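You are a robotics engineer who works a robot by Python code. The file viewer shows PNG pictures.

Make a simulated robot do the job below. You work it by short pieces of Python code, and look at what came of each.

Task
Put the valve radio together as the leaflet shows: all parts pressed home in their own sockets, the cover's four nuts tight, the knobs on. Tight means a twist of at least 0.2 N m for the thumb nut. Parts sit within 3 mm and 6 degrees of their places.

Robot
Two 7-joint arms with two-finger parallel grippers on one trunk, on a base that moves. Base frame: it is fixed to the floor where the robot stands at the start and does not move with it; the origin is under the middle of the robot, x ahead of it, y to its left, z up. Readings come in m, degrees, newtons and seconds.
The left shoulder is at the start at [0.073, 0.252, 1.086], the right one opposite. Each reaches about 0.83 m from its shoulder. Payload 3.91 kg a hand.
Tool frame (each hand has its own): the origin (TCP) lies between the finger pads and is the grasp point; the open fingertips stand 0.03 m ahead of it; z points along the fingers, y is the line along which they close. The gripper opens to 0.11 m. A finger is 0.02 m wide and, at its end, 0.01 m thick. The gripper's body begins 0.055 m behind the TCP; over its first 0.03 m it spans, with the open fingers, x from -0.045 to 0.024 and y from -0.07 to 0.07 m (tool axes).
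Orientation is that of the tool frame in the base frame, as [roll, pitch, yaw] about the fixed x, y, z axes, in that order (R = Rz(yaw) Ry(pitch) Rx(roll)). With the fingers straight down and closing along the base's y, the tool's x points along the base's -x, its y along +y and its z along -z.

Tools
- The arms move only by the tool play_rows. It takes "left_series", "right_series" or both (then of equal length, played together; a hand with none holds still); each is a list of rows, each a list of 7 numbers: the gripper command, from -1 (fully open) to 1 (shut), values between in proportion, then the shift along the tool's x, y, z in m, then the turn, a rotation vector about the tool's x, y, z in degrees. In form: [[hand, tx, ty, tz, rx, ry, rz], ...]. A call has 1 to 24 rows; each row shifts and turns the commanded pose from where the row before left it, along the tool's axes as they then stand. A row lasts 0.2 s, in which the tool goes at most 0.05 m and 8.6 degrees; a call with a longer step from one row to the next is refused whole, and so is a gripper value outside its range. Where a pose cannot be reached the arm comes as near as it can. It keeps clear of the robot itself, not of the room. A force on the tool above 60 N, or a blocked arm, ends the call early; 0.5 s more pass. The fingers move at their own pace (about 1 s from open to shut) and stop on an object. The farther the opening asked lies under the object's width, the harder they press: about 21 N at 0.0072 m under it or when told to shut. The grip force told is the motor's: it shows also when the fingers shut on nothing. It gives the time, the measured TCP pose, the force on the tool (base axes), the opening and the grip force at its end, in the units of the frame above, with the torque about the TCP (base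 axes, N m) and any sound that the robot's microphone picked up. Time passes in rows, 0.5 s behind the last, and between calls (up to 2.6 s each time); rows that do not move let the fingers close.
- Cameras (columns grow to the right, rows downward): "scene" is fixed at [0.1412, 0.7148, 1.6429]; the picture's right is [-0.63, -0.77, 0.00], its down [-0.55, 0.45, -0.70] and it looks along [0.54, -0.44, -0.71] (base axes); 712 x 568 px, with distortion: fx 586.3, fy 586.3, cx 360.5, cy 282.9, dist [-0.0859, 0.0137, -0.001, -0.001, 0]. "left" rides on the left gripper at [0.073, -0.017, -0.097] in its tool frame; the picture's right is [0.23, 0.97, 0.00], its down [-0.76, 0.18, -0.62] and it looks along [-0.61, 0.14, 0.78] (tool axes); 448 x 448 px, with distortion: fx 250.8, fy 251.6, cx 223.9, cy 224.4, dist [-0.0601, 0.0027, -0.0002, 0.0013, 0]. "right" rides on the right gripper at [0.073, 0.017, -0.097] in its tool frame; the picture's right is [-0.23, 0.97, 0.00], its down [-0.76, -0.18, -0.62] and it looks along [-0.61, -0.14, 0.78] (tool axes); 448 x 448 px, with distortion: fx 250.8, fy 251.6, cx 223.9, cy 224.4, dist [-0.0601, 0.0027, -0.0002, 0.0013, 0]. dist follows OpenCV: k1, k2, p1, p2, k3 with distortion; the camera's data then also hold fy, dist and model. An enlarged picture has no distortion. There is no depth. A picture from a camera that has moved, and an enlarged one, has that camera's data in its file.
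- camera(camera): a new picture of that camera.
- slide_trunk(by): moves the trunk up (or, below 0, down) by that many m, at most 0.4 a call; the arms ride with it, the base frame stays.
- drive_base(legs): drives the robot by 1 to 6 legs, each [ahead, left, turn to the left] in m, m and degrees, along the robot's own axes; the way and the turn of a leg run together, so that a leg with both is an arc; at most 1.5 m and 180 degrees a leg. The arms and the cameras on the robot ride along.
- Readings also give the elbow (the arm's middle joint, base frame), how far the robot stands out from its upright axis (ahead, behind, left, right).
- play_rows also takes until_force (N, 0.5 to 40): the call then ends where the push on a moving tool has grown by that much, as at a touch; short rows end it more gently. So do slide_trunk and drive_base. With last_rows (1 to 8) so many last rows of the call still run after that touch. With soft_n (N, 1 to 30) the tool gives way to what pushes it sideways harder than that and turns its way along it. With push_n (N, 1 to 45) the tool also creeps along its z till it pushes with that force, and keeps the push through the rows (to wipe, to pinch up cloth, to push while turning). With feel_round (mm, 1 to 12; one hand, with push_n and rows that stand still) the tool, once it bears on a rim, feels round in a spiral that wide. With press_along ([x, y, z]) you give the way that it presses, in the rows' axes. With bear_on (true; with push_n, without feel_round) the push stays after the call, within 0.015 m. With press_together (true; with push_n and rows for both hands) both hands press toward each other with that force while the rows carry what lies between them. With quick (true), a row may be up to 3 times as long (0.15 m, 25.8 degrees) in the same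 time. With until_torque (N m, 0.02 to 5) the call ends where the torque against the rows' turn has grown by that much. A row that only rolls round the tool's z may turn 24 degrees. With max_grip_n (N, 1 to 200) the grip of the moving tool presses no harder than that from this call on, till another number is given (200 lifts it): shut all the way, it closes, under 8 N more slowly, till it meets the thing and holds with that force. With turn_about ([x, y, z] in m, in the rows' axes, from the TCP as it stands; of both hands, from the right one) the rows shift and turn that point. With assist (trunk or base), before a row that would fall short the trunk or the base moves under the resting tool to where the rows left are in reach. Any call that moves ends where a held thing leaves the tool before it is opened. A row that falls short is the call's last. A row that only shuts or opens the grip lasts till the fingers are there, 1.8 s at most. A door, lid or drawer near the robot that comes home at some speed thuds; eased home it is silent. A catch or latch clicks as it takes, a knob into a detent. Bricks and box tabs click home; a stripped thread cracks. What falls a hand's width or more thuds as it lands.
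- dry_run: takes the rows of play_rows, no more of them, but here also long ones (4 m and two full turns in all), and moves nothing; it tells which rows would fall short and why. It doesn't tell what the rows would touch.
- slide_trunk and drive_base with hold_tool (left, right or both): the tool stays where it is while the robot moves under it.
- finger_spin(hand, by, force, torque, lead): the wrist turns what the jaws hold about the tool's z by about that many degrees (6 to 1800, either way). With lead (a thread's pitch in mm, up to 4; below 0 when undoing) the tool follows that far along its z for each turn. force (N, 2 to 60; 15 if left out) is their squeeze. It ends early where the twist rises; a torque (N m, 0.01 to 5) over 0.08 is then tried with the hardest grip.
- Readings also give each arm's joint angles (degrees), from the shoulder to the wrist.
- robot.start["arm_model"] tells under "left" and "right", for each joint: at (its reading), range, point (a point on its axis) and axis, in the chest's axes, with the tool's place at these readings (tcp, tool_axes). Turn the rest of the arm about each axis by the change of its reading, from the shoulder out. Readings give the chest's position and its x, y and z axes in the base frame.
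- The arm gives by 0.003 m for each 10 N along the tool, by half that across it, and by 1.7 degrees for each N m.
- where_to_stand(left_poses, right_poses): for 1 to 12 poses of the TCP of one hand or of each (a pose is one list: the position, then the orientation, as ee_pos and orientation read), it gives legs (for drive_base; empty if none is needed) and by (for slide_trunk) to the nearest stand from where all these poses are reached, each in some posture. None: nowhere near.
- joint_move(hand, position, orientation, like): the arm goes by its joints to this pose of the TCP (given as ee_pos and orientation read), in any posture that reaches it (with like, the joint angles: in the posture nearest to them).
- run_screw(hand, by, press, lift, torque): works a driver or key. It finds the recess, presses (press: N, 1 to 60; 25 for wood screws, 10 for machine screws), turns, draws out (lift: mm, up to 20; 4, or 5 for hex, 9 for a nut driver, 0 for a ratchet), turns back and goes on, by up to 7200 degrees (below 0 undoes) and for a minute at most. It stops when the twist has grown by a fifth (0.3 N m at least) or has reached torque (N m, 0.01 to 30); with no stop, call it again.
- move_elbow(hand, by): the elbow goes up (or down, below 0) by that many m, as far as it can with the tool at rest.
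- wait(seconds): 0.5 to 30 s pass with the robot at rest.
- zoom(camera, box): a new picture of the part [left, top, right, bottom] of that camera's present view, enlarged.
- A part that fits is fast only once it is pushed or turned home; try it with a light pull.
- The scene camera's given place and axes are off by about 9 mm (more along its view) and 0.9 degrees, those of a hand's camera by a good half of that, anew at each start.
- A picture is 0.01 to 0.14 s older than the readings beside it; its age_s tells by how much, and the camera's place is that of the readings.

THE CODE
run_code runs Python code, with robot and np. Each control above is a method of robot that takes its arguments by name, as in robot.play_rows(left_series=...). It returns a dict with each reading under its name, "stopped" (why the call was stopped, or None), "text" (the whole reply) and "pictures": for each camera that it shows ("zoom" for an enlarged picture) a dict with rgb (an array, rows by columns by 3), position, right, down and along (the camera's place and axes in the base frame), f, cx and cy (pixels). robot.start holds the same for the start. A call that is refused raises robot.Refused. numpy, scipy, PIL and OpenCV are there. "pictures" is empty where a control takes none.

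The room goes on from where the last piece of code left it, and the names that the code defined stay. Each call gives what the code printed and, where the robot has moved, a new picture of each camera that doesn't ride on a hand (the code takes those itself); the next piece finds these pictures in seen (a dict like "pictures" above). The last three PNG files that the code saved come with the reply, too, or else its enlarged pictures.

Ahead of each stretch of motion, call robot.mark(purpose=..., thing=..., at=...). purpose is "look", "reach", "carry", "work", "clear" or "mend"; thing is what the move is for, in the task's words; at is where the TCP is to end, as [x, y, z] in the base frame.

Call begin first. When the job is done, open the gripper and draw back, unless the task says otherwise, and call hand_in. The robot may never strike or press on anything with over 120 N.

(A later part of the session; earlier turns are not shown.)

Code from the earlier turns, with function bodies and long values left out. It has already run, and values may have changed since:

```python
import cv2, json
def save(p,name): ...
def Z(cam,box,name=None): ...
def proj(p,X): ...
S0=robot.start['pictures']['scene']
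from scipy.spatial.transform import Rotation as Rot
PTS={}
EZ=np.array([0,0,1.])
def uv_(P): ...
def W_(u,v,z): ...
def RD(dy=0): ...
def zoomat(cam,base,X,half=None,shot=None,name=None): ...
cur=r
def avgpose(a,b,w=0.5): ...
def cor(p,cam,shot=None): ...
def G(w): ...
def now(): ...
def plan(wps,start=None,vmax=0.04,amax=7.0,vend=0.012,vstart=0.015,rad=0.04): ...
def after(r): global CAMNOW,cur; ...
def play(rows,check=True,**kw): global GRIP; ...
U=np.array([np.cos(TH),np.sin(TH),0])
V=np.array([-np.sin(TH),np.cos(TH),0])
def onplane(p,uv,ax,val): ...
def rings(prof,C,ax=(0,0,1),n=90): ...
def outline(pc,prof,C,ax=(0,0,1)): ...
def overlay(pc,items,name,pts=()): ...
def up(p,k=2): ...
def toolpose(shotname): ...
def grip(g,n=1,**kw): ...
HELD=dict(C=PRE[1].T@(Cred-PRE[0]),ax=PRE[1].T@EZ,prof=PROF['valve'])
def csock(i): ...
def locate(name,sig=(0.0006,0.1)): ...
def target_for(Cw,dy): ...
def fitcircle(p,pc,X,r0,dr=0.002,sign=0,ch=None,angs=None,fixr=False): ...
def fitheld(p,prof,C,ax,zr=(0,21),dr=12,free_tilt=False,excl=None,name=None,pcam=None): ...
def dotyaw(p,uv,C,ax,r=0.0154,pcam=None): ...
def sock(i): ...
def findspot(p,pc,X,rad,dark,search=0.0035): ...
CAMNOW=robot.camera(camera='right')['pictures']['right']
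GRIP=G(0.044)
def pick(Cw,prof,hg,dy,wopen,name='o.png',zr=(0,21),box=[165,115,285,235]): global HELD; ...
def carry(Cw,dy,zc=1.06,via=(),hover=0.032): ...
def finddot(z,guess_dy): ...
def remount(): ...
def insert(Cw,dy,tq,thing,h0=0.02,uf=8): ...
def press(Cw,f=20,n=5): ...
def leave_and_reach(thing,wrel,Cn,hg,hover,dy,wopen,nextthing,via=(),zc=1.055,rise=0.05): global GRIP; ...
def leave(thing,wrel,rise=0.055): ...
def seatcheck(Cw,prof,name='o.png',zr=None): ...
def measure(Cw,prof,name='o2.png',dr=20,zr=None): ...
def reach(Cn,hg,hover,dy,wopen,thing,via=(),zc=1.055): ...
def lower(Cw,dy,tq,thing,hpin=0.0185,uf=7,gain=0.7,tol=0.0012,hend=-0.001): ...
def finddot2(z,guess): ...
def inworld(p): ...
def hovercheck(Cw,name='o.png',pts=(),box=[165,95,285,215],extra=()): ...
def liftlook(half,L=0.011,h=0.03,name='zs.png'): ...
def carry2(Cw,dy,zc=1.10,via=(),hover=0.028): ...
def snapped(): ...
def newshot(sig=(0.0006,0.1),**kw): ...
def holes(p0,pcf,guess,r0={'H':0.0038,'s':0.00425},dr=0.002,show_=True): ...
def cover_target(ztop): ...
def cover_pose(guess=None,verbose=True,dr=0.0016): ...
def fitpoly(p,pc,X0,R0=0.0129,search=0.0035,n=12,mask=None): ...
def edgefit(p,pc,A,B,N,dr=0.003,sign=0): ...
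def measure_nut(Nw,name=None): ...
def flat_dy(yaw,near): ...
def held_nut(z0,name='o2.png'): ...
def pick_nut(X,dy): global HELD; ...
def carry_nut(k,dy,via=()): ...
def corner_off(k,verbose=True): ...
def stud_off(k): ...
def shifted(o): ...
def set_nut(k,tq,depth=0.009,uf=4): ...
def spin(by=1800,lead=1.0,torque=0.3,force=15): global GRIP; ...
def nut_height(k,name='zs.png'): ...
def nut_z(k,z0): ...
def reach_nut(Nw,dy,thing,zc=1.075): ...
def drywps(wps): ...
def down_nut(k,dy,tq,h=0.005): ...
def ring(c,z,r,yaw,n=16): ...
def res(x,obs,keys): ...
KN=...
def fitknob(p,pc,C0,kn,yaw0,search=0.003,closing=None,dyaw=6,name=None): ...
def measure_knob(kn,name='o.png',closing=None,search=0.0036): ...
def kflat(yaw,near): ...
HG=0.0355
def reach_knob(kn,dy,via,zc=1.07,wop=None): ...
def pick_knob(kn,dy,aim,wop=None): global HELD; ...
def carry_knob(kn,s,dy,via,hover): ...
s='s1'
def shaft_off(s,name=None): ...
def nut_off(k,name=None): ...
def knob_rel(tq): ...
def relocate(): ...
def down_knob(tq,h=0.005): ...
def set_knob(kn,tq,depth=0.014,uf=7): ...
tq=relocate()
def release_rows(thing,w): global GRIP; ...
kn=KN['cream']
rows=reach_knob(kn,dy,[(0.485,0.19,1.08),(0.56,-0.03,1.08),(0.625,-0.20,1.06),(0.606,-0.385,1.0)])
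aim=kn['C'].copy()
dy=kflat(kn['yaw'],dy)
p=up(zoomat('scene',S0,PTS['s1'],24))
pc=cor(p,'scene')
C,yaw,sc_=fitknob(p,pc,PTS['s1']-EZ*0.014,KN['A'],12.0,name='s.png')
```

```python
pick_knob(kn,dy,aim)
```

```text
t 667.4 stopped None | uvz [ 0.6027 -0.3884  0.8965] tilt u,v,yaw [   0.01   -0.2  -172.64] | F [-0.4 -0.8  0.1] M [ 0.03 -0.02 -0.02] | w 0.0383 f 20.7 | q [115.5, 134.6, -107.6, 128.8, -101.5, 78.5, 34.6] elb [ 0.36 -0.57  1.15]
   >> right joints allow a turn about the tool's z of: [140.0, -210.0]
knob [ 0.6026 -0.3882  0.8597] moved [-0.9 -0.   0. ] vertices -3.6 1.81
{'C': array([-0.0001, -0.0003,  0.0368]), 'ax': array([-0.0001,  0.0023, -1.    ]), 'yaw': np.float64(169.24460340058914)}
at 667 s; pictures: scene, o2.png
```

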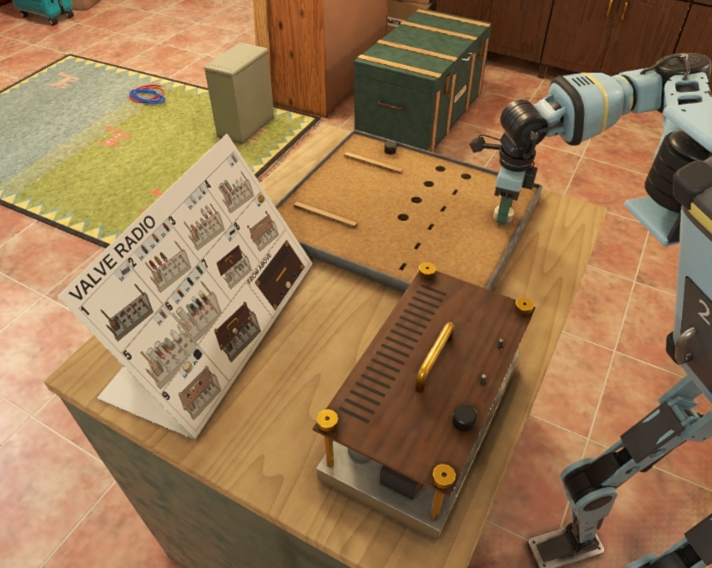

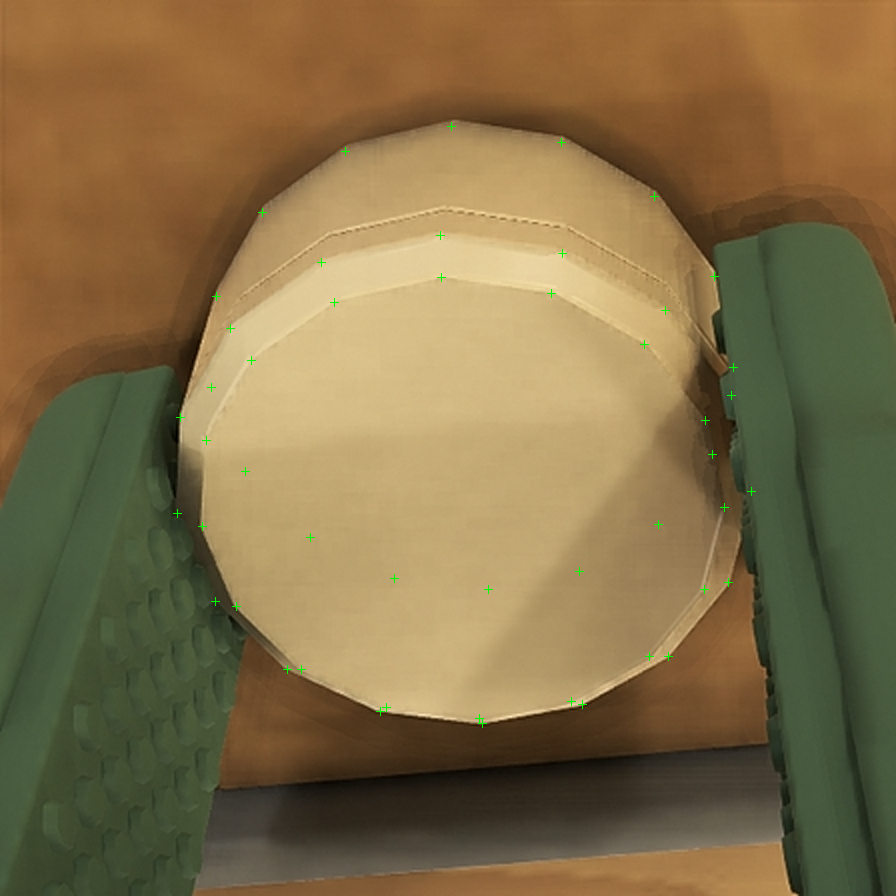

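```python
def refine_held(kn):
    t,R=now(); C0=t+R@HELD['C']; z=up(zoomat('right',CAMNOW,C0+EZ*0.012,58)); zw=inworld(z); cam=np.array(zw['position']); out=[]
    dyn=np.degrees(np.arctan2((R[:,1])@V,(R[:,1])@U))
    for dz in (-0.002,-0.001,0,0.001,0.002):
        Cz=C0+(cam-(C0+EZ*0.015))*dz/(cam[2]-C0[2]-0.015)
        C,yaw,sc_=fitknob(z,zw,Cz,kn,HELD['yaw']+dyn-90,search=0.0006,closing=dyn,dyaw=0); out.append((round(sc_,3),dz,(R.T@(C-t)*1000).round(2))); print(out[-1])
    return out
o_=refine_held(kn)
s='s2'
rows,out=carry_knob(kn,s,dy,[(0.615,-0.35,1.03),(0.635,-0.16,1.09),(0.54,0.03,1.1)],0.058)
assert all(z>1.07 for u,v,z in out if v>-0.09)
play(rows)
so=shaft_off(s,'o.png')
save(up(CAMNOW),'c.png')
```

```text
(np.float64(1.328), -0.002, array([-1.78, -0.68, 38.8 ]))
(np.float64(1.525), -0.001, array([-0.94, -0.48, 37.8 ]))
(np.float64(1.814), 0, array([-0.07, -0.33, 36.8 ]))
(np.float64(2.081), 0.001, array([ 0.66, -0.01, 35.81]))
(np.float64(1.822), 0.002, array([ 1.13, -0.18, 34.8 ]))
[[ 0.603 -0.388  0.908]
 [ 0.604 -0.385  0.93 ]
 [ 0.607 -0.374  0.961]
 [ 0.612 -0.356  1.001]
 [ 0.618 -0.321  1.033]
 [ 0.623 -0.277  1.053]
 [ 0.627 -0.231  1.067]
 [ 0.627 -0.185  1.08 ]
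 [ 0.619 -0.138  1.089]
 [ 0.601 -0.093  1.093]
 [ 0.58  -0.05   1.096]
 [ 0.558 -0.007  1.098]
 [ 0.538  0.032  1.099]
 [ 0.52   0.063  1.1  ]
 [ 0.505  0.088  1.1  ]
 [ 0.493  0.107  1.1  ]
 [ 0.486  0.12   1.099]
 [ 0.481  0.127  1.099]]
t 671.3 stopped None | uvz [0.4814 0.1284 1.0983] tilt u,v,yaw [   0.     -0.34 -172.68] | F [-0.1  0.3 -0.8] M [0.   0.   0.01] | w 0.0383 f 21.2 | q [121.6, 32.6, -79.4, 110.5, -77.8, 101.7, 118.8] elb [ 0.63 -0.13  1.22]
   >> right joints allow a turn about the tool's z of: [50.0, -290.0]
  shaft s2 [-0.96  0.97] 4.11
at 671 s; pictures: scene, o.png, c.png
```

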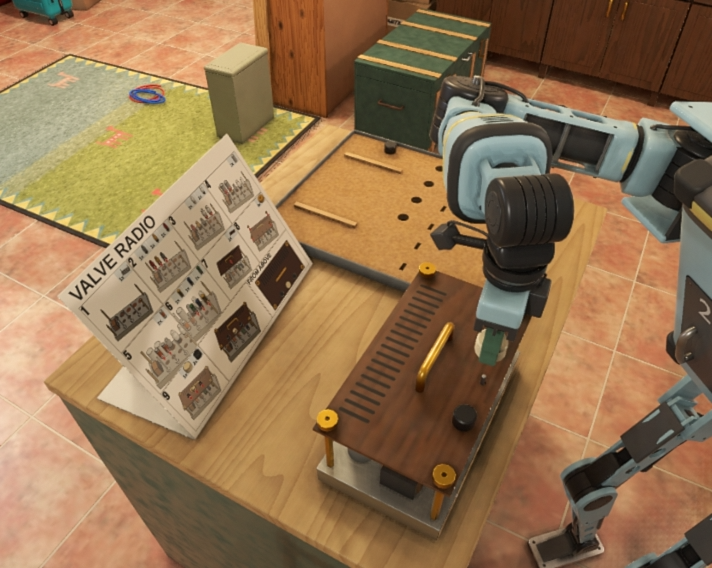

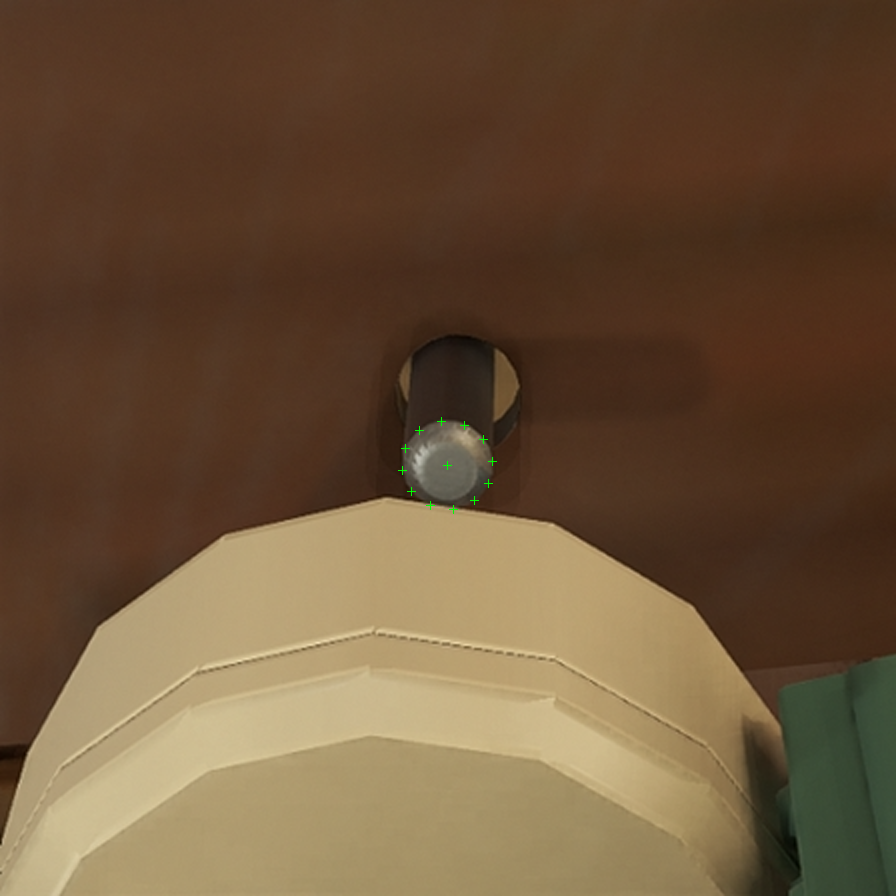

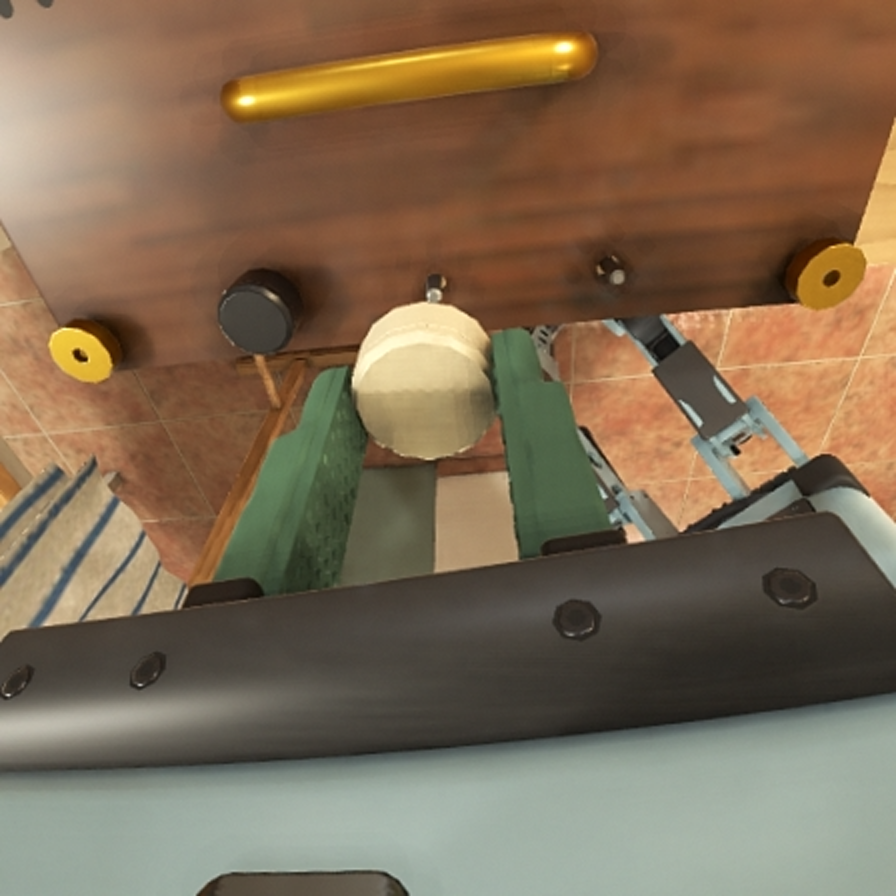

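```python
HELD['C']=np.array([0.0004,-0.0001,0.0361]); so=so+np.array([0.0001,-0.00005])
def knob_off(s_,kn_,name=None):
    C0=PTS[s_]-EZ*0.014; z=up(zoomat('right',CAMNOW,C0+EZ*0.012,58)); C,yaw,sc_=fitknob(z,inworld(z),C0,kn_,kn_['yaw'],search=0.0027,dyaw=3,name=name)
    o=uv_(C-C0)[:2]; print('  knob on',s_,(o*1000).round(2),round(yaw,1),round(sc_,2)); return o
REFS=[lambda:shaft_off('s3'),lambda:knob_off('s1',KN['A'])]; R0s=[f()-so for f in REFS]
tq=shifted(so); knob_rel(tq)
tq=down_knob(tq)
save(up(Z('right',[150,110,300,260])),'c.png')
```

```text
shaft s3 [-0.87  0.58] 8.25
  knob on s1 [-0.96  1.36] 12.4 1.88
knob foot rel shaft tip [ 1.35  0.26 57.55]
t 672.8 stopped None | uvz [0.4801 0.1266 1.0468] tilt u,v,yaw [  -0.08   -0.41 -173.22] | F [-0.5  0.1 -0.4] M [ 0.01 -0.05 -0.01] | w 0.0383 f 21.1 | q [116.6, 33.6, -82.4, 113.6, -83.5, 97.7, 120.1] elb [ 0.64 -0.14  1.19]
   >> right joints allow a turn about the tool's z of: [50.0, -290.0]
  shaft s3 [-0.52 -0.81] 9.0
  knob on s1 [-0.49  0.14] 12.7 1.88
  shifts [[-0.51, -0.47], [-0.39, -0.31]]
knob foot rel shaft tip [-0.4  -0.29  6.11]
at 673 s; pictures: scene, c.png
```

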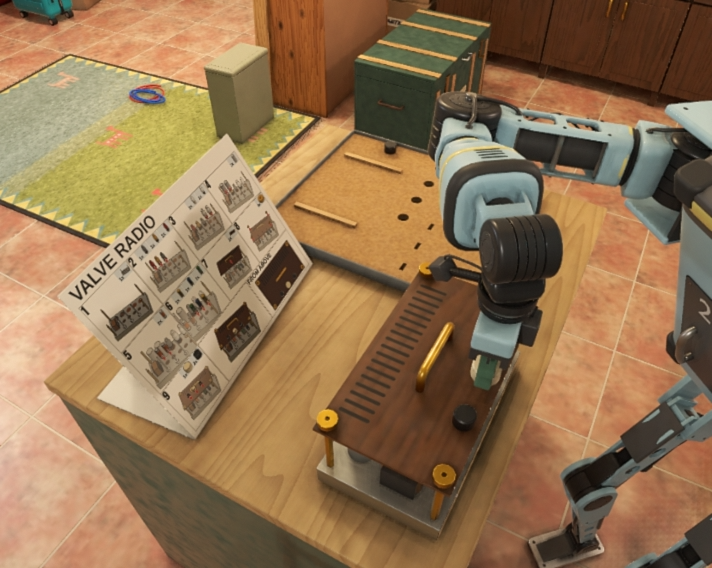

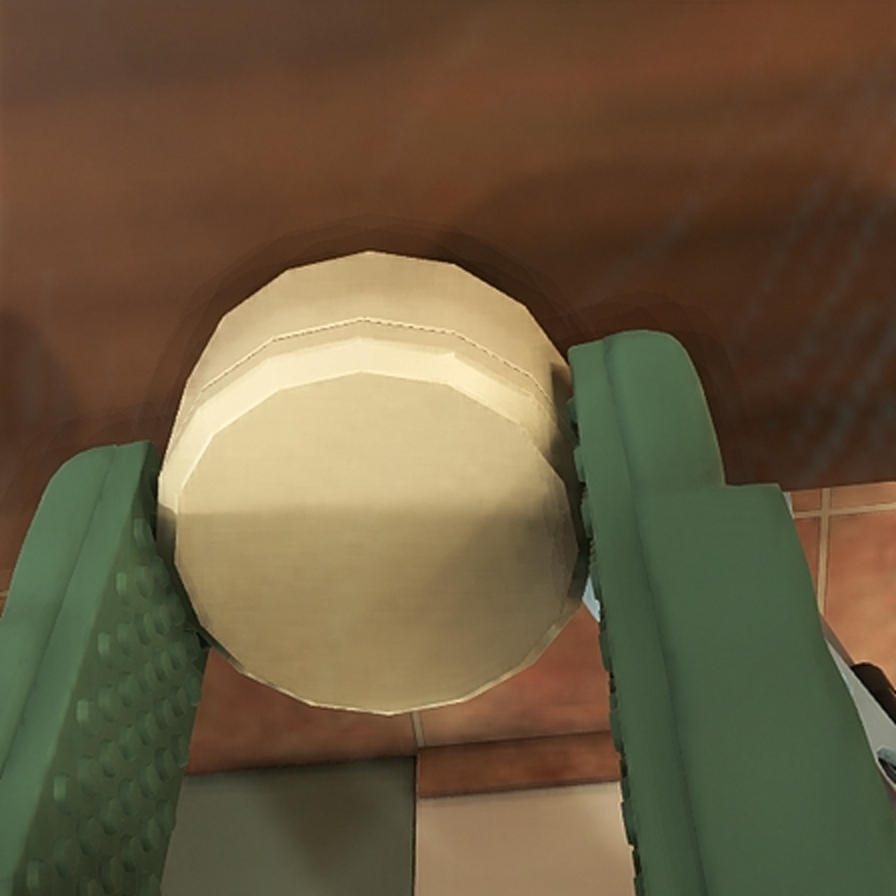

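```python
tq=set_knob(kn,tq,depth=0.0165,uf=8)
save(up(Z('right',[150,110,300,260])),'c.png')
```

```text
t 675.0 stopped stopped in row 7 (right hand): the force on the tool changed by as much as was asked; the commanded pose now lies on the row's line, as far along as the tool got | uvz [0.4809 0.127  1.0279] tilt u,v,yaw [  -0.06   -0.42 -173.18] | F [-2.3 -2.4  0.6] M [-0.06  0.01 -0.01] | w 0.0383 f 20.4 | q [115.7, 34.0, -84.5, 113.9, -85.2, 95.6, 119.8] elb [ 0.64 -0.13  1.19]
   >> right joints allow a turn about the tool's z of: [50.0, -290.0] / heard: snap / stopped in row 7 (right hand): the force on the tool changed by as much as was asked; the commanded pose now lies on the row's line, as far along as the tool got
  shaft s3 [-0.39 -0.66] 7.88
  knob on s1 [-0.52  0.35] 12.1 1.71
  shifts [[-0.38, -0.32], [-0.43, -0.1]]
knob foot rel shaft tip [  0.32  -0.07 -12.76]
at 675 s; pictures: scene, c.png
```

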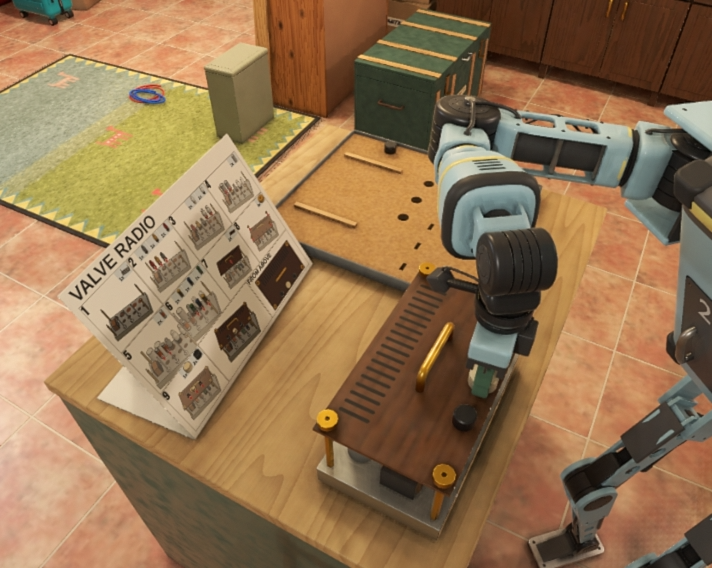

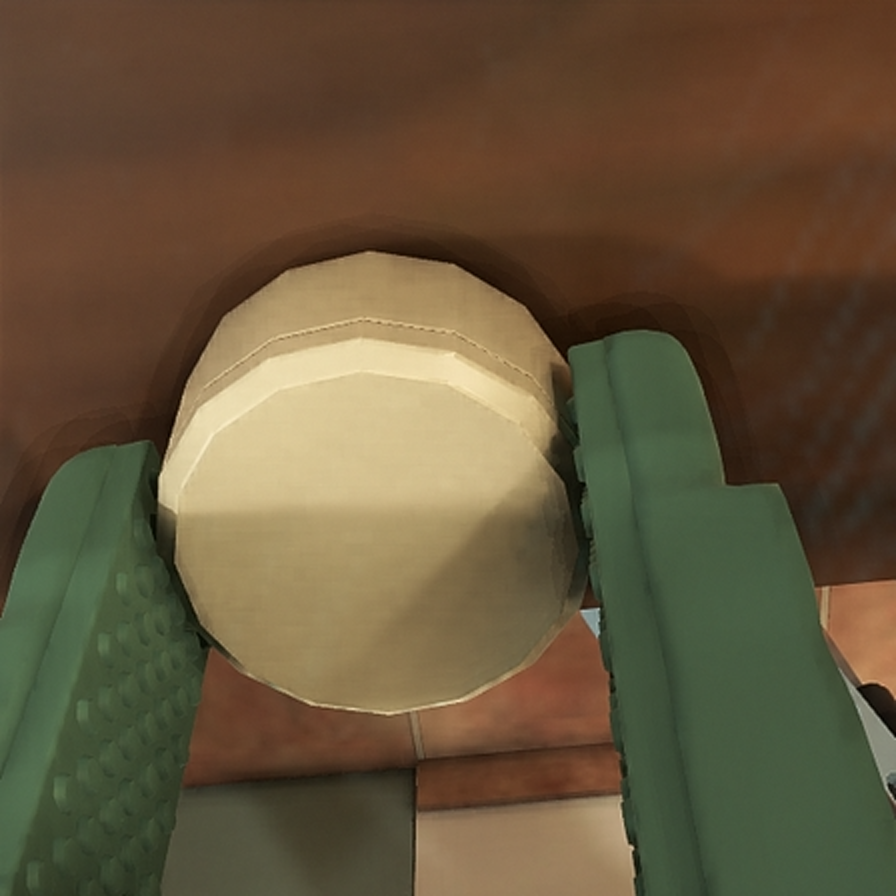

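```python
r=play([[1,0,0,0.0015,0,0,0]]*4,check=False,until_force=13); tq=relocate()
t,R=now()
print(robot.where_to_stand(right_poses=[[*map(float,KN['B']['C']+EZ*HG),*map(float,Rot.from_matrix(RD(-110)).as_euler('xyz',degrees=True))],[*map(float,KN['B']['C']+EZ*(HG+0.05)),*map(float,Rot.from_matrix(RD(-110)).as_euler('xyz',degrees=True))],[*map(float,PTS['s3']+EZ*0.022),*map(float,Rot.from_matrix(RD(-110)).as_euler('xyz',degrees=True))]])['text'])
```

```text
t 676.6 stopped stopped in row 4 (right hand): the force on the tool changed by as much as was asked; the commanded pose now lies on the row's line, as far along as the tool got | uvz [0.4809 0.127  1.0279] tilt u,v,yaw [  -0.04   -0.45 -173.19] | F [-0.7 -3.6  0.7] M [ 0.02 -0.03 -0.02] | w 0.0383 f 21.2 | q [115.7, 33.9, -84.4, 113.9, -85.3, 95.7, 119.8] elb [ 0.64 -0.13  1.19]
   >> right joints allow a turn about the tool's z of: [50.0, -290.0] / stopped in row 4 (right hand): the force on the tool changed by as much as was asked; the commanded pose now lies on the row's line, as far along as the tool got
  shaft s3 [-0.42 -0.64] 8.68
  knob on s1 [-0.42  0.33] 12.6 1.7
  shifts [[-0.41, -0.3], [-0.32, -0.12]]
knob foot rel shaft tip [  0.28  -0.05 -12.77]
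legs: [[-0.15, -0.15, 0.0], [0.0, 0.0, 15.0]]
by: -0.1
at 677 s; pictures: scene, 1789_zoom.png, 1790_zoom.png
```

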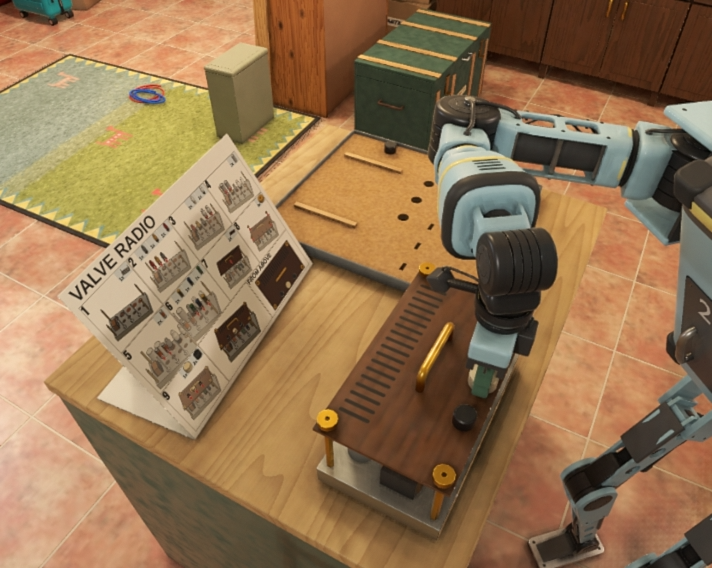

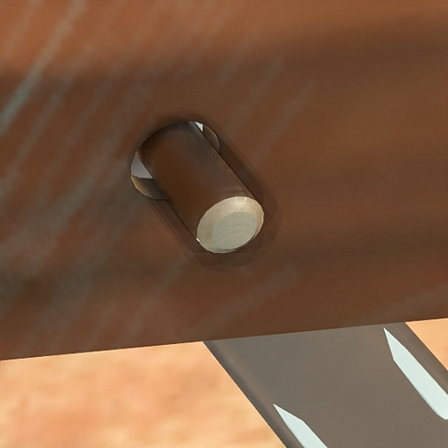

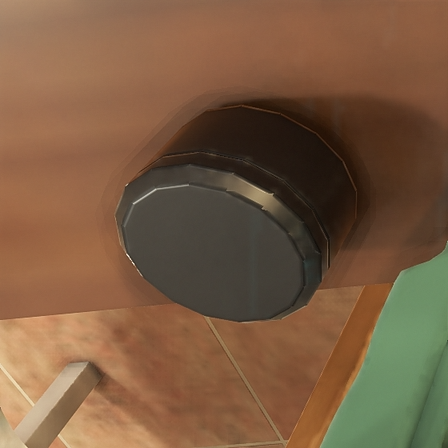

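```python
am=robot.start['arm_model']['right']; ch=np.array(cur['chest_position']) if 'chest_position' in cur else None
print([k_ for k_ in cur.keys()])
A=np.array(cur.get('chest axes',cur.get('chest_axes'))); cp=np.array(cur.get('chest position',ch))
print(np.array(am['point']).round(3))
for i in range(3): print(uv_(cp+A.T@np.array(am['point'][i])))
print(uv_(np.array([0.1286,-0.0488,0])))
pl=robot.camera(camera='left')['pictures']['left']; pr=robot.camera(camera='right')['pictures']['right']
from PIL import Image
Image.fromarray(np.hstack([pl['rgb'],pr['rgb']])).resize((1792,896)).save('c.png')
ps=robot.camera(camera='scene')['pictures']['scene']; img=ps['rgb'].copy()
for (cu,cv),col in (((0.098,-0.096),(0,0,255)),((0.103,-0.286),(0,255,0))):
    a=np.radians(np.arange(0,360,6)); q=proj(ps,np.array([W_(cu+0.31*np.cos(x),cv+0.31*np.sin(x),0) for x in a]))
    for x,y in q: cv2.circle(img,(int(x),int(y)),2,col,-1)
Image.fromarray(img).save('s.png')
```

```text
['stopped', 'text', 't', 'left_ee_pos', 'left_orientation', 'left_wrist_force', 'left_moment', 'left_gripper_width', 'left_finger_force', 'left_joint angles', 'left_elbow', 'right_ee_pos', 'right_orientation', 'right_wrist_force', 'right_moment', 'right_gripper_width', 'right_finger_force', 'right_joint angles', 'right_elbow', "right joints allow a turn about the tool's z of", 'trunk travel left (down, up)', 'robot x, y, heading', 'stands out', 'chest position', 'chest axes', 'stopped in row 4 (right hand)', 'pictures']
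[[ 0.02  -0.182  0.   ]
 [ 0.02  -0.252  0.   ]
 [ 0.088 -0.286  0.065]
 [ 0.242 -0.342  0.233]
 [ 0.223 -0.256  0.285]
 [ 0.148 -0.07   0.344]
 [ 0.176 -0.07   0.296]]
[ 0.2689 -0.1874  1.1703]
[ 0.3195 -0.2357  1.1703]
[ 0.405  -0.196   1.2032]
[ 0.0988 -0.0957  0.    ]
at 677 s; pictures: c.png, s.png
```

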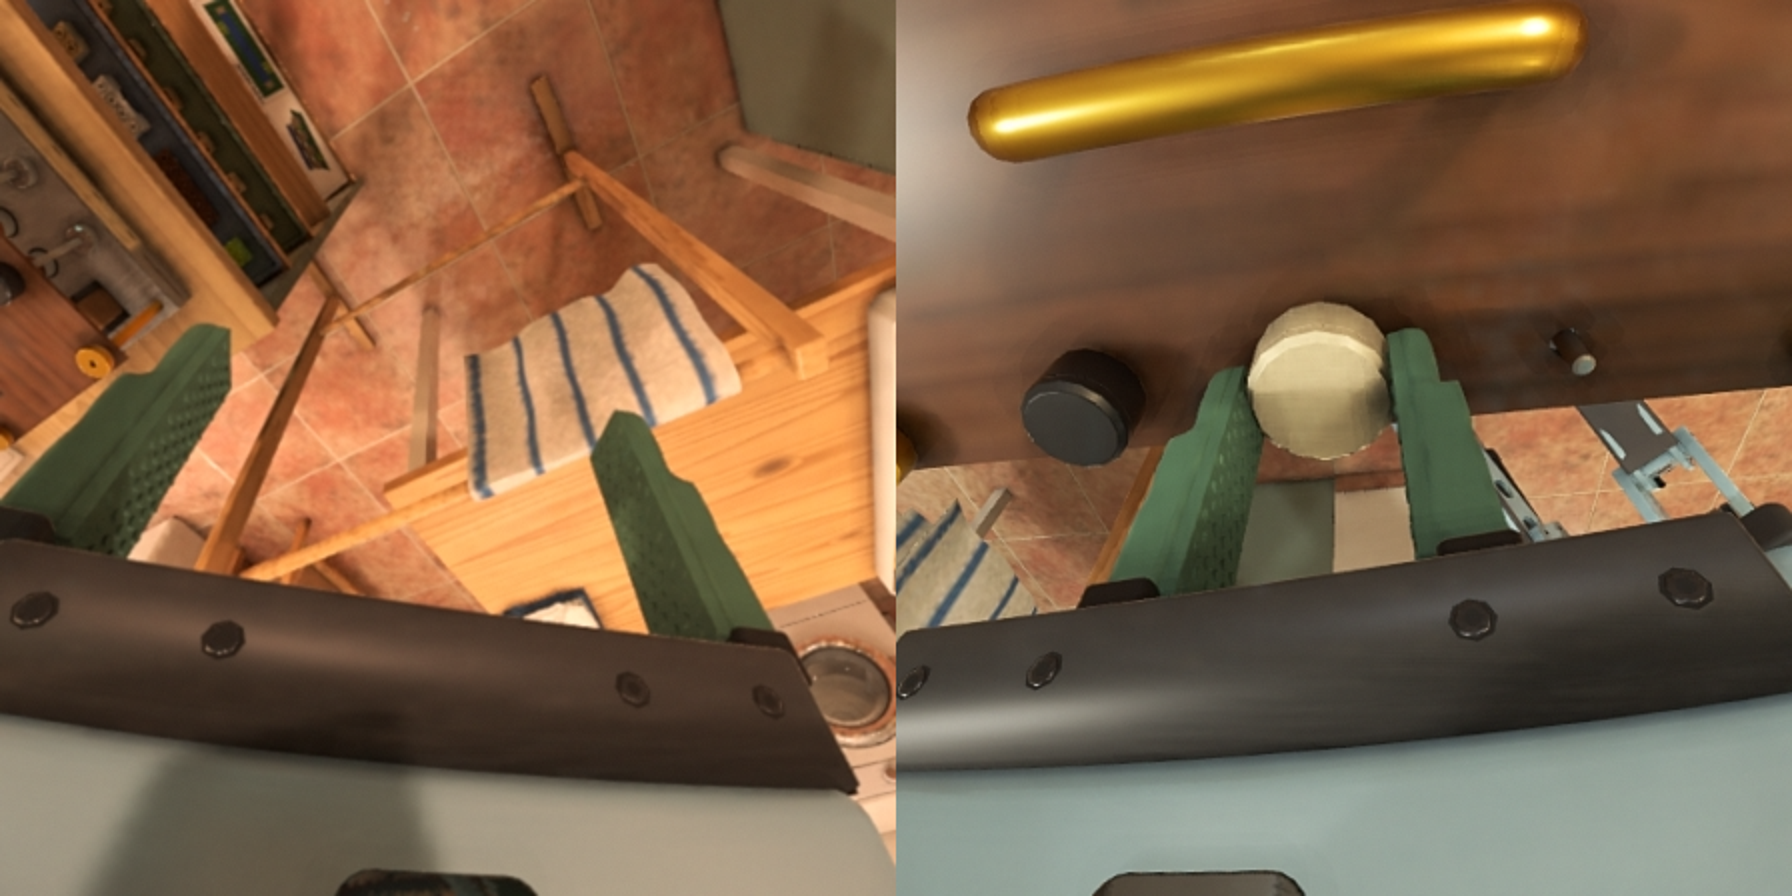

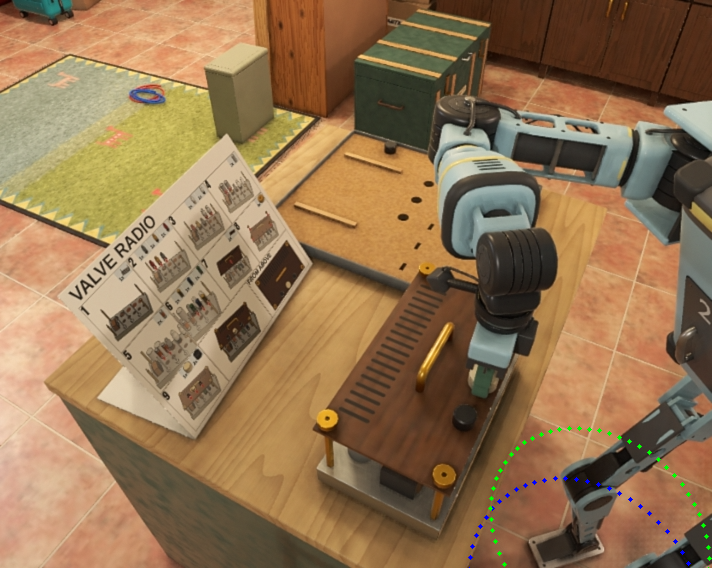

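```python
t,R=now(); kn=KN['B']; dyB=kflat(kn['yaw'],-110); print(dyB)
for sh in (0.06,0.10,0.13,0.16,0.19):
    Bq=kn['C']+V*sh
    print(sh,drywps([(t+EZ*0.055,R),(W_(0.6,-0.1,1.08),R),(Bq+EZ*0.14,RD(dyB)),(Bq+EZ*(HG-0.003),RD(dyB))])[:160])
```

```text
-109.45
0.06 every row is in reach
0.1 every row is in reach
0.13 every row is in reach
0.16 every row is in reach
0.19 every row is in reach
at 677 s; pictures: scene
```

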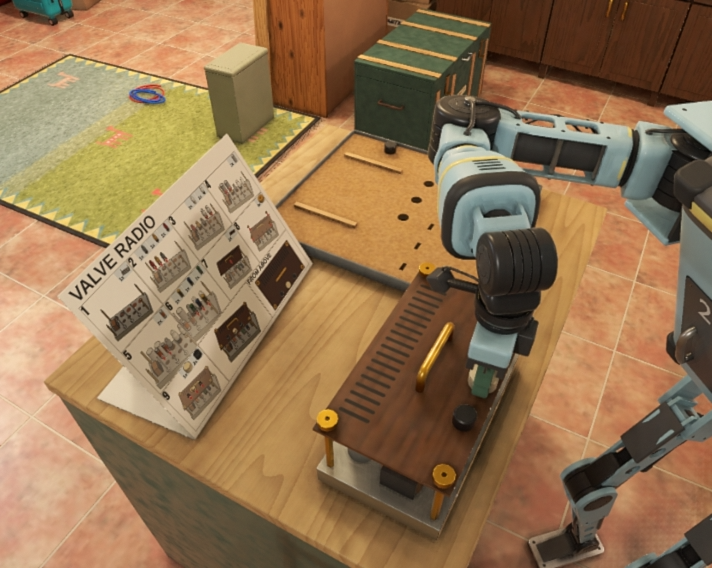

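```python
for sh in (0.0,0.02,0.04):
    Bq=kn['C']+V*sh
    print(sh,drywps([(t+EZ*0.055,R),(W_(0.6,-0.1,1.08),R),(Bq+EZ*0.14,RD(dyB)),(Bq+EZ*(HG+0.04),RD(dyB)),(Bq+EZ*(HG-0.003),RD(dyB))])[:400])
for ex in (0.01,0.02):
    Bq=kn['C']+U*ex
    print('u+',ex,drywps([(t+EZ*0.055,R),(W_(0.6,-0.1,1.08),R),(Bq+EZ*0.14,RD(dyB)),(Bq+EZ*(HG+0.04),RD(dyB)),(Bq+EZ*(HG-0.003),RD(dyB))])[:400])
```

```text
0.0 right hand would fall short: row 3, 4, 5 (row 3: the arm is stretched; short by 0.021 m and 3.0 degrees; no clear posture reaches the last pose from here; it does with the base 0.0 m ahead and -0.1 to the left; it does with the tool turned by [2.0, -30.0, 0.0] degrees about the base axes; with assist the robot looks for a place from which the rows are in reach)
0.02 right hand would fall short: row 3, 4, 5 (row 3: the arm is stretched; short by 0.012 m and 1.0 degrees; no clear posture reaches the last pose from here; it does with the base 0.0 m ahead and -0.1 to the left; it does with the tool turned by [2.0, -30.0, 0.0] degrees about the base axes; with assist the robot looks for a place from which the rows are in reach)
0.04 right hand would fall short: row 3, 4, 5 (row 3: the arm is stretched; short by 0.006 m and 1.0 degrees; the last pose is in reach with the trunk moved by -0.05 m; with assist the robot looks for a place from which the rows are in reach)
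u+ 0.01 right hand would fall short: row 3, 4, 5 (row 3: the arm is stretched; short by 0.032 m and 4.0 degrees; no clear posture reaches the last pose from here; it does with the base 0.0 m ahead and -0.1 to the left; it does with the tool turned by [2.0, -30.0, 0.0] degrees about the base axes; with assist the robot looks for a place from which the rows are in reach)
u+ 0.02 right hand would fall short: row 3, 4, 5 (row 3: the arm is stretched; short by 0.043 m and 5.0 degrees; no clear posture reaches the last pose from here; it does with the base 0.0 m ahead and -0.1 to the left; it does with the tool turned by [2.0, -30.0, 0.0] degrees about the base axes; with assist the robot looks for a place from which the rows are in reach)
at 677 s; pictures: scene
```

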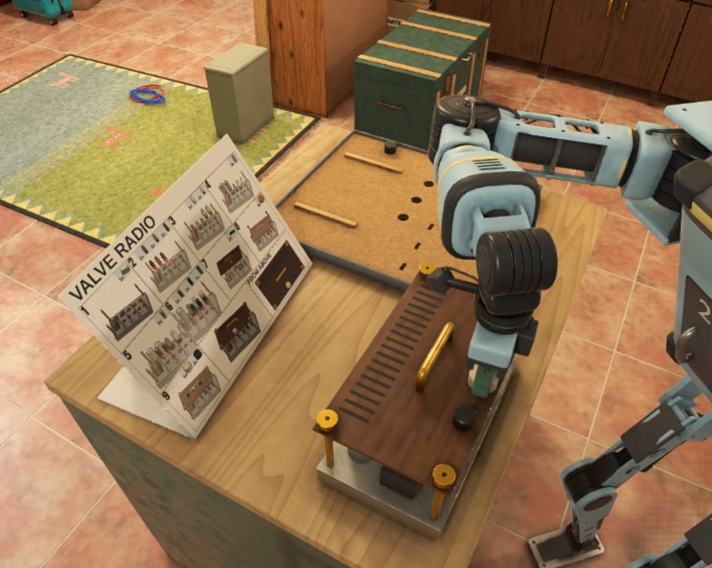

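```python
t,R=now(); rows=release_rows('cream knob',0.052)
rows+=plan([(t+EZ*0.057,R,G(0.05))],start=(t,R),vmax=0.03,vstart=0.012,vend=0.02)
play(rows,check=False)
robot.mark(purpose='reach',thing='black knob',at=[float(x) for x in kn['C']+EZ*HG])
h=np.radians(69.6); dW=-0.15*V
r=robot.drive_base(legs=[[float(dW[0]*np.cos(h)+dW[1]*np.sin(h)),float(-dW[0]*np.sin(h)+dW[1]*np.cos(h)),0.0]]); after(r)
print(r['robot x, y, heading'],uv_(np.r_[r['robot x, y, heading'][:2],0]))
print(shaft_off('s3','o.png'))
save(up(CAMNOW),'c.png')
```

```text
t 678.7 stopped None | uvz [0.4813 0.127  1.0841] tilt u,v,yaw [   0.07   -0.06 -173.17] | F [ 0.1 -0.   0.6] M [-0.05 -0.03 -0.01] | w 0.0502 f 0.0 | q [120.6, 33.1, -80.3, 111.7, -79.1, 100.4, 119.6] elb [ 0.64 -0.13  1.21]
   >> right joints allow a turn about the tool's z of: [50.0, -290.0]
t 680.8 stopped None | uvz [ 0.4821 -0.0216  1.0847] tilt u,v,yaw [   0.1    -0.04 -173.09] | F [-0.3  0.  -0.5] M [-0.02  0.01  0.  ] | w 0.0502 f 0.0 | q [120.6, 33.2, -80.3, 111.7, -79.1, 100.4, 119.5] elb [ 0.64 -0.28  1.21]
[0.1936, -0.1877, 69.8] [ 0.1036 -0.2489  0.    ]
  shaft s3 [0.11 1.32] 7.52
[0.0001 0.0013]
at 681 s; pictures: scene, o.png, c.png
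```

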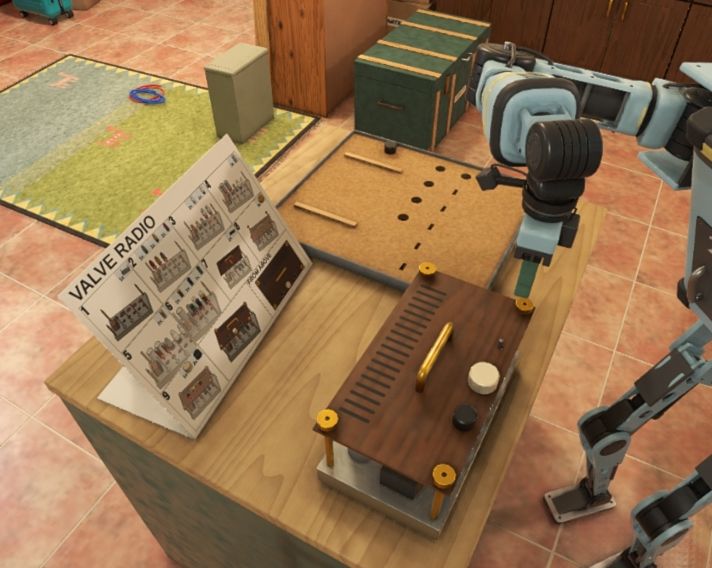

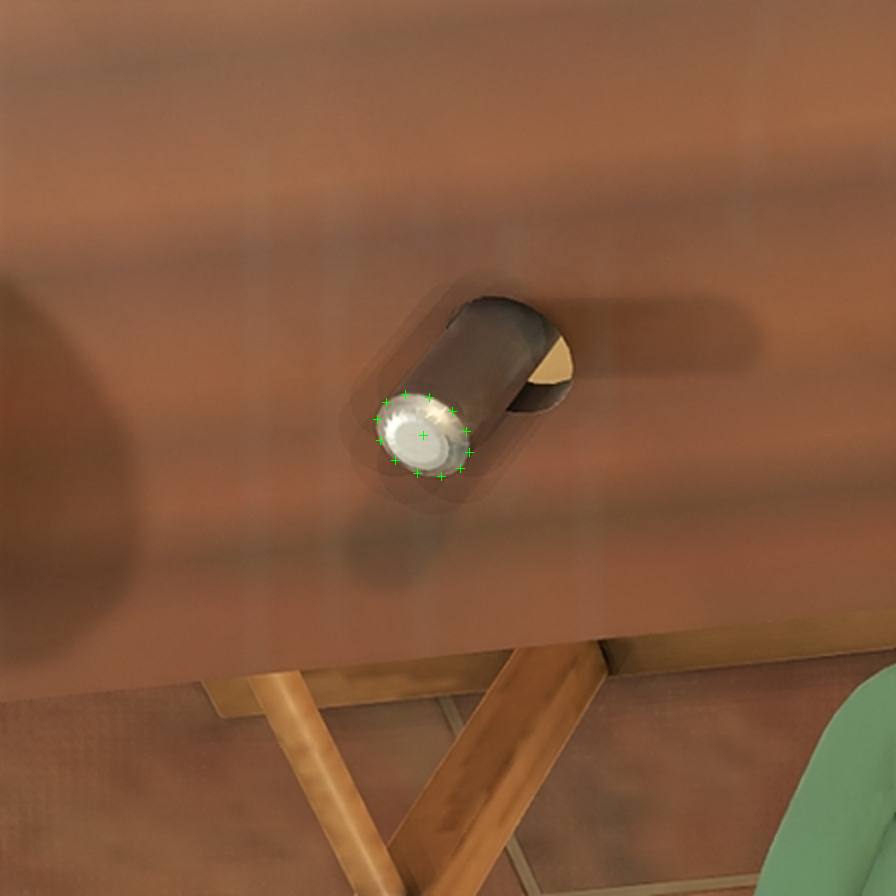

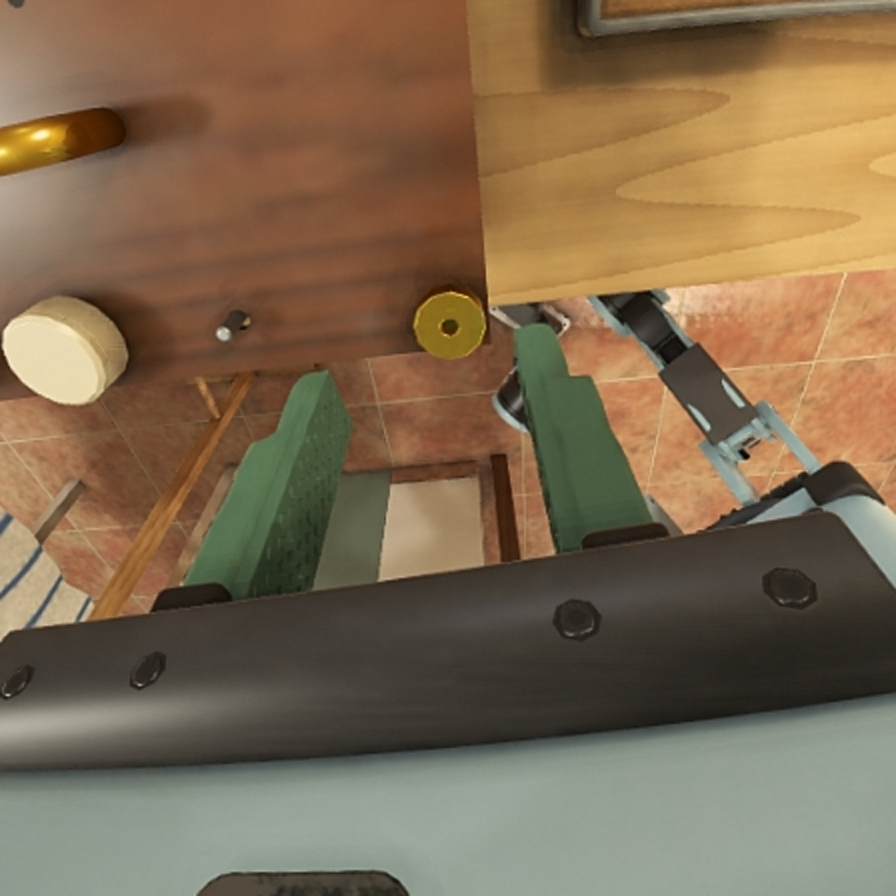

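```python
t,R=now(); dy=dyB; wop=0.046
wps=[(W_(0.60,-0.15,1.075),avgpose((t,R),(t,RD(dy)),0.27)[1],G(wop),0.08),(kn['C']+EZ*0.135-0.01*U,RD(dy),G(wop),0.08),(kn['C']+EZ*(HG+0.04),RD(dy),G(wop))]
rows=plan(wps,vmax=0.049,vstart=0.015); print(len(rows)); play(rows); aim=kn['C'].copy()
measure_knob(kn,search=0.0045); dy=kflat(kn['yaw'],dy); print(dy)
save(up(CAMNOW),'c.png')
```

```text
18
t 685.4 stopped None | uvz [ 0.9267 -0.4993  0.9379] tilt u,v,yaw [   0.24   -0.17 -109.56] | F [-0.8  0.  -1. ] M [-0.01 -0.01 -0.01] | w 0.0468 f 0.0 | q [100.4, 77.4, -82.6, 43.2, -88.3, 84.4, -58.4] elb [ 0.62 -0.53  1.15]
   >> right joints allow a turn about the tool's z of: [230.0, -110.0]
knob [ 0.9264 -0.4987  0.8597] moved [-0.2 -0.4  0. ] vertices 12.8 1.63
-110.95056515530788
at 685 s; pictures: scene, o.png, c.png
```

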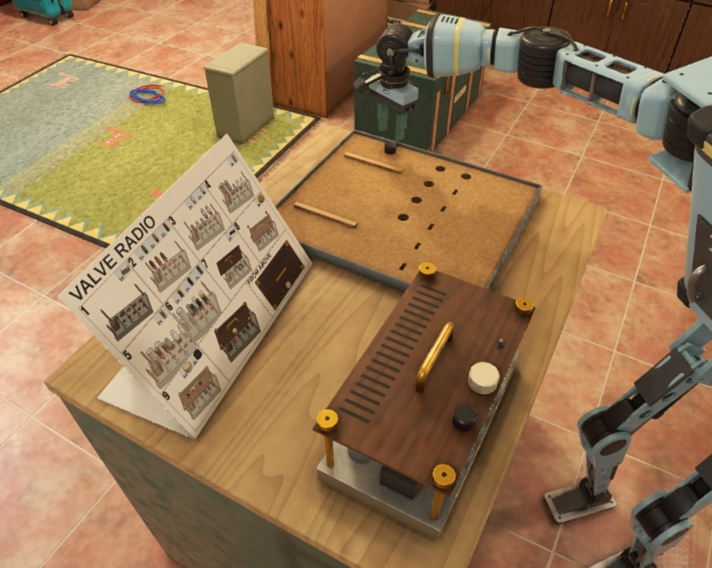

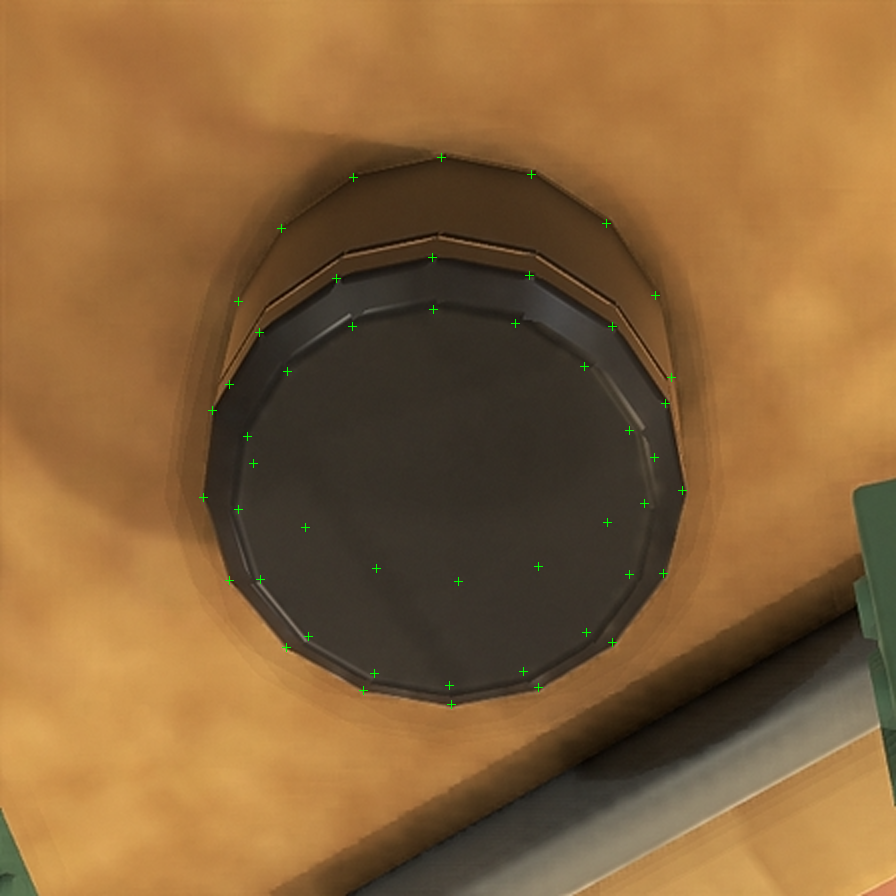

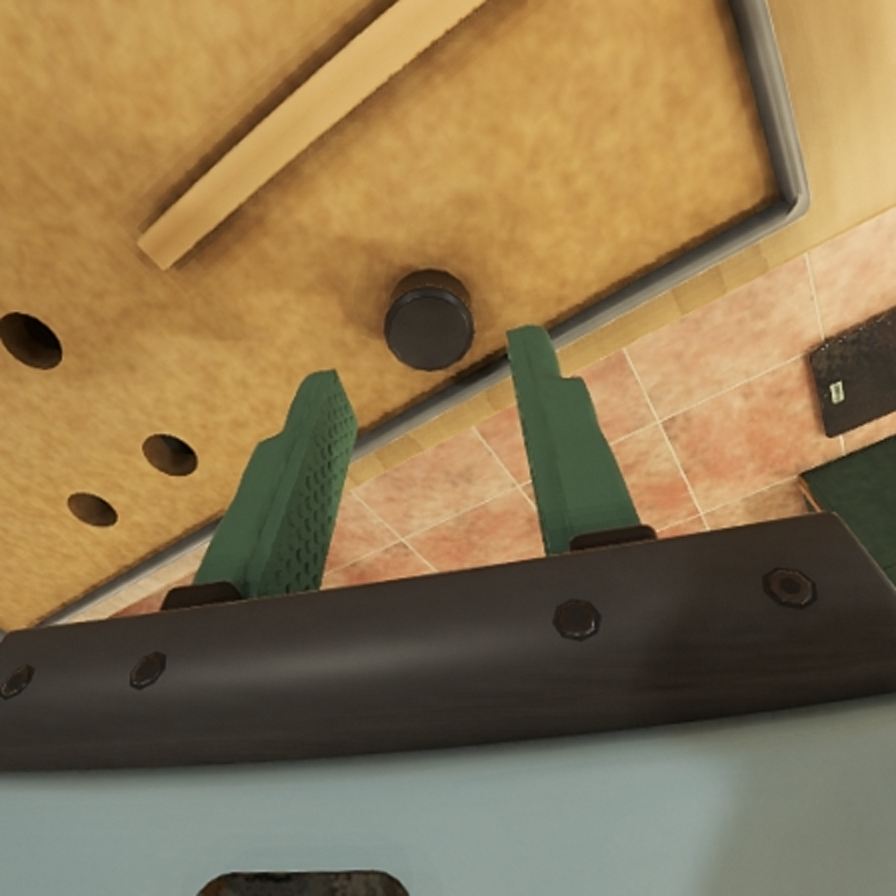

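```python
pick_knob(kn,dy,aim); o_=refine_held(kn)
```

```text
t 687.4 stopped None | uvz [ 0.9269 -0.4995  0.8931] tilt u,v,yaw [  -0.21   -0.   -110.59] | F [-0.8 -0.9  0.5] M [-0.04  0.01  0.01] | w 0.0286 f 20.7 | q [94.0, 74.9, -83.0, 39.3, -84.2, 79.2, -59.3] elb [ 0.62 -0.52  1.14]
   >> right joints allow a turn about the tool's z of: [230.0, -110.0]
knob [ 0.9267 -0.4997  0.8597] moved [ 0.4 -1.   0. ] vertices 12.7 1.94
{'C': array([-0.0002, -0.    ,  0.0334]), 'ax': array([-0.0026, -0.0018, -1.    ]), 'yaw': np.float64(123.6960457019711)}
(np.float64(1.558), -0.002, array([-1.72, -0.35, 35.37]))
(np.float64(1.697), -0.001, array([-0.68, -0.3 , 34.37]))
(np.float64(1.943), 0, array([-0.23, -0.06, 33.37]))
(np.float64(1.695), 0.001, array([ 0.32,  0.04, 32.37]))
(np.float64(1.714), 0.002, array([ 0.62,  0.19, 31.36]))
at 687 s; pictures: scene, o2.png
```

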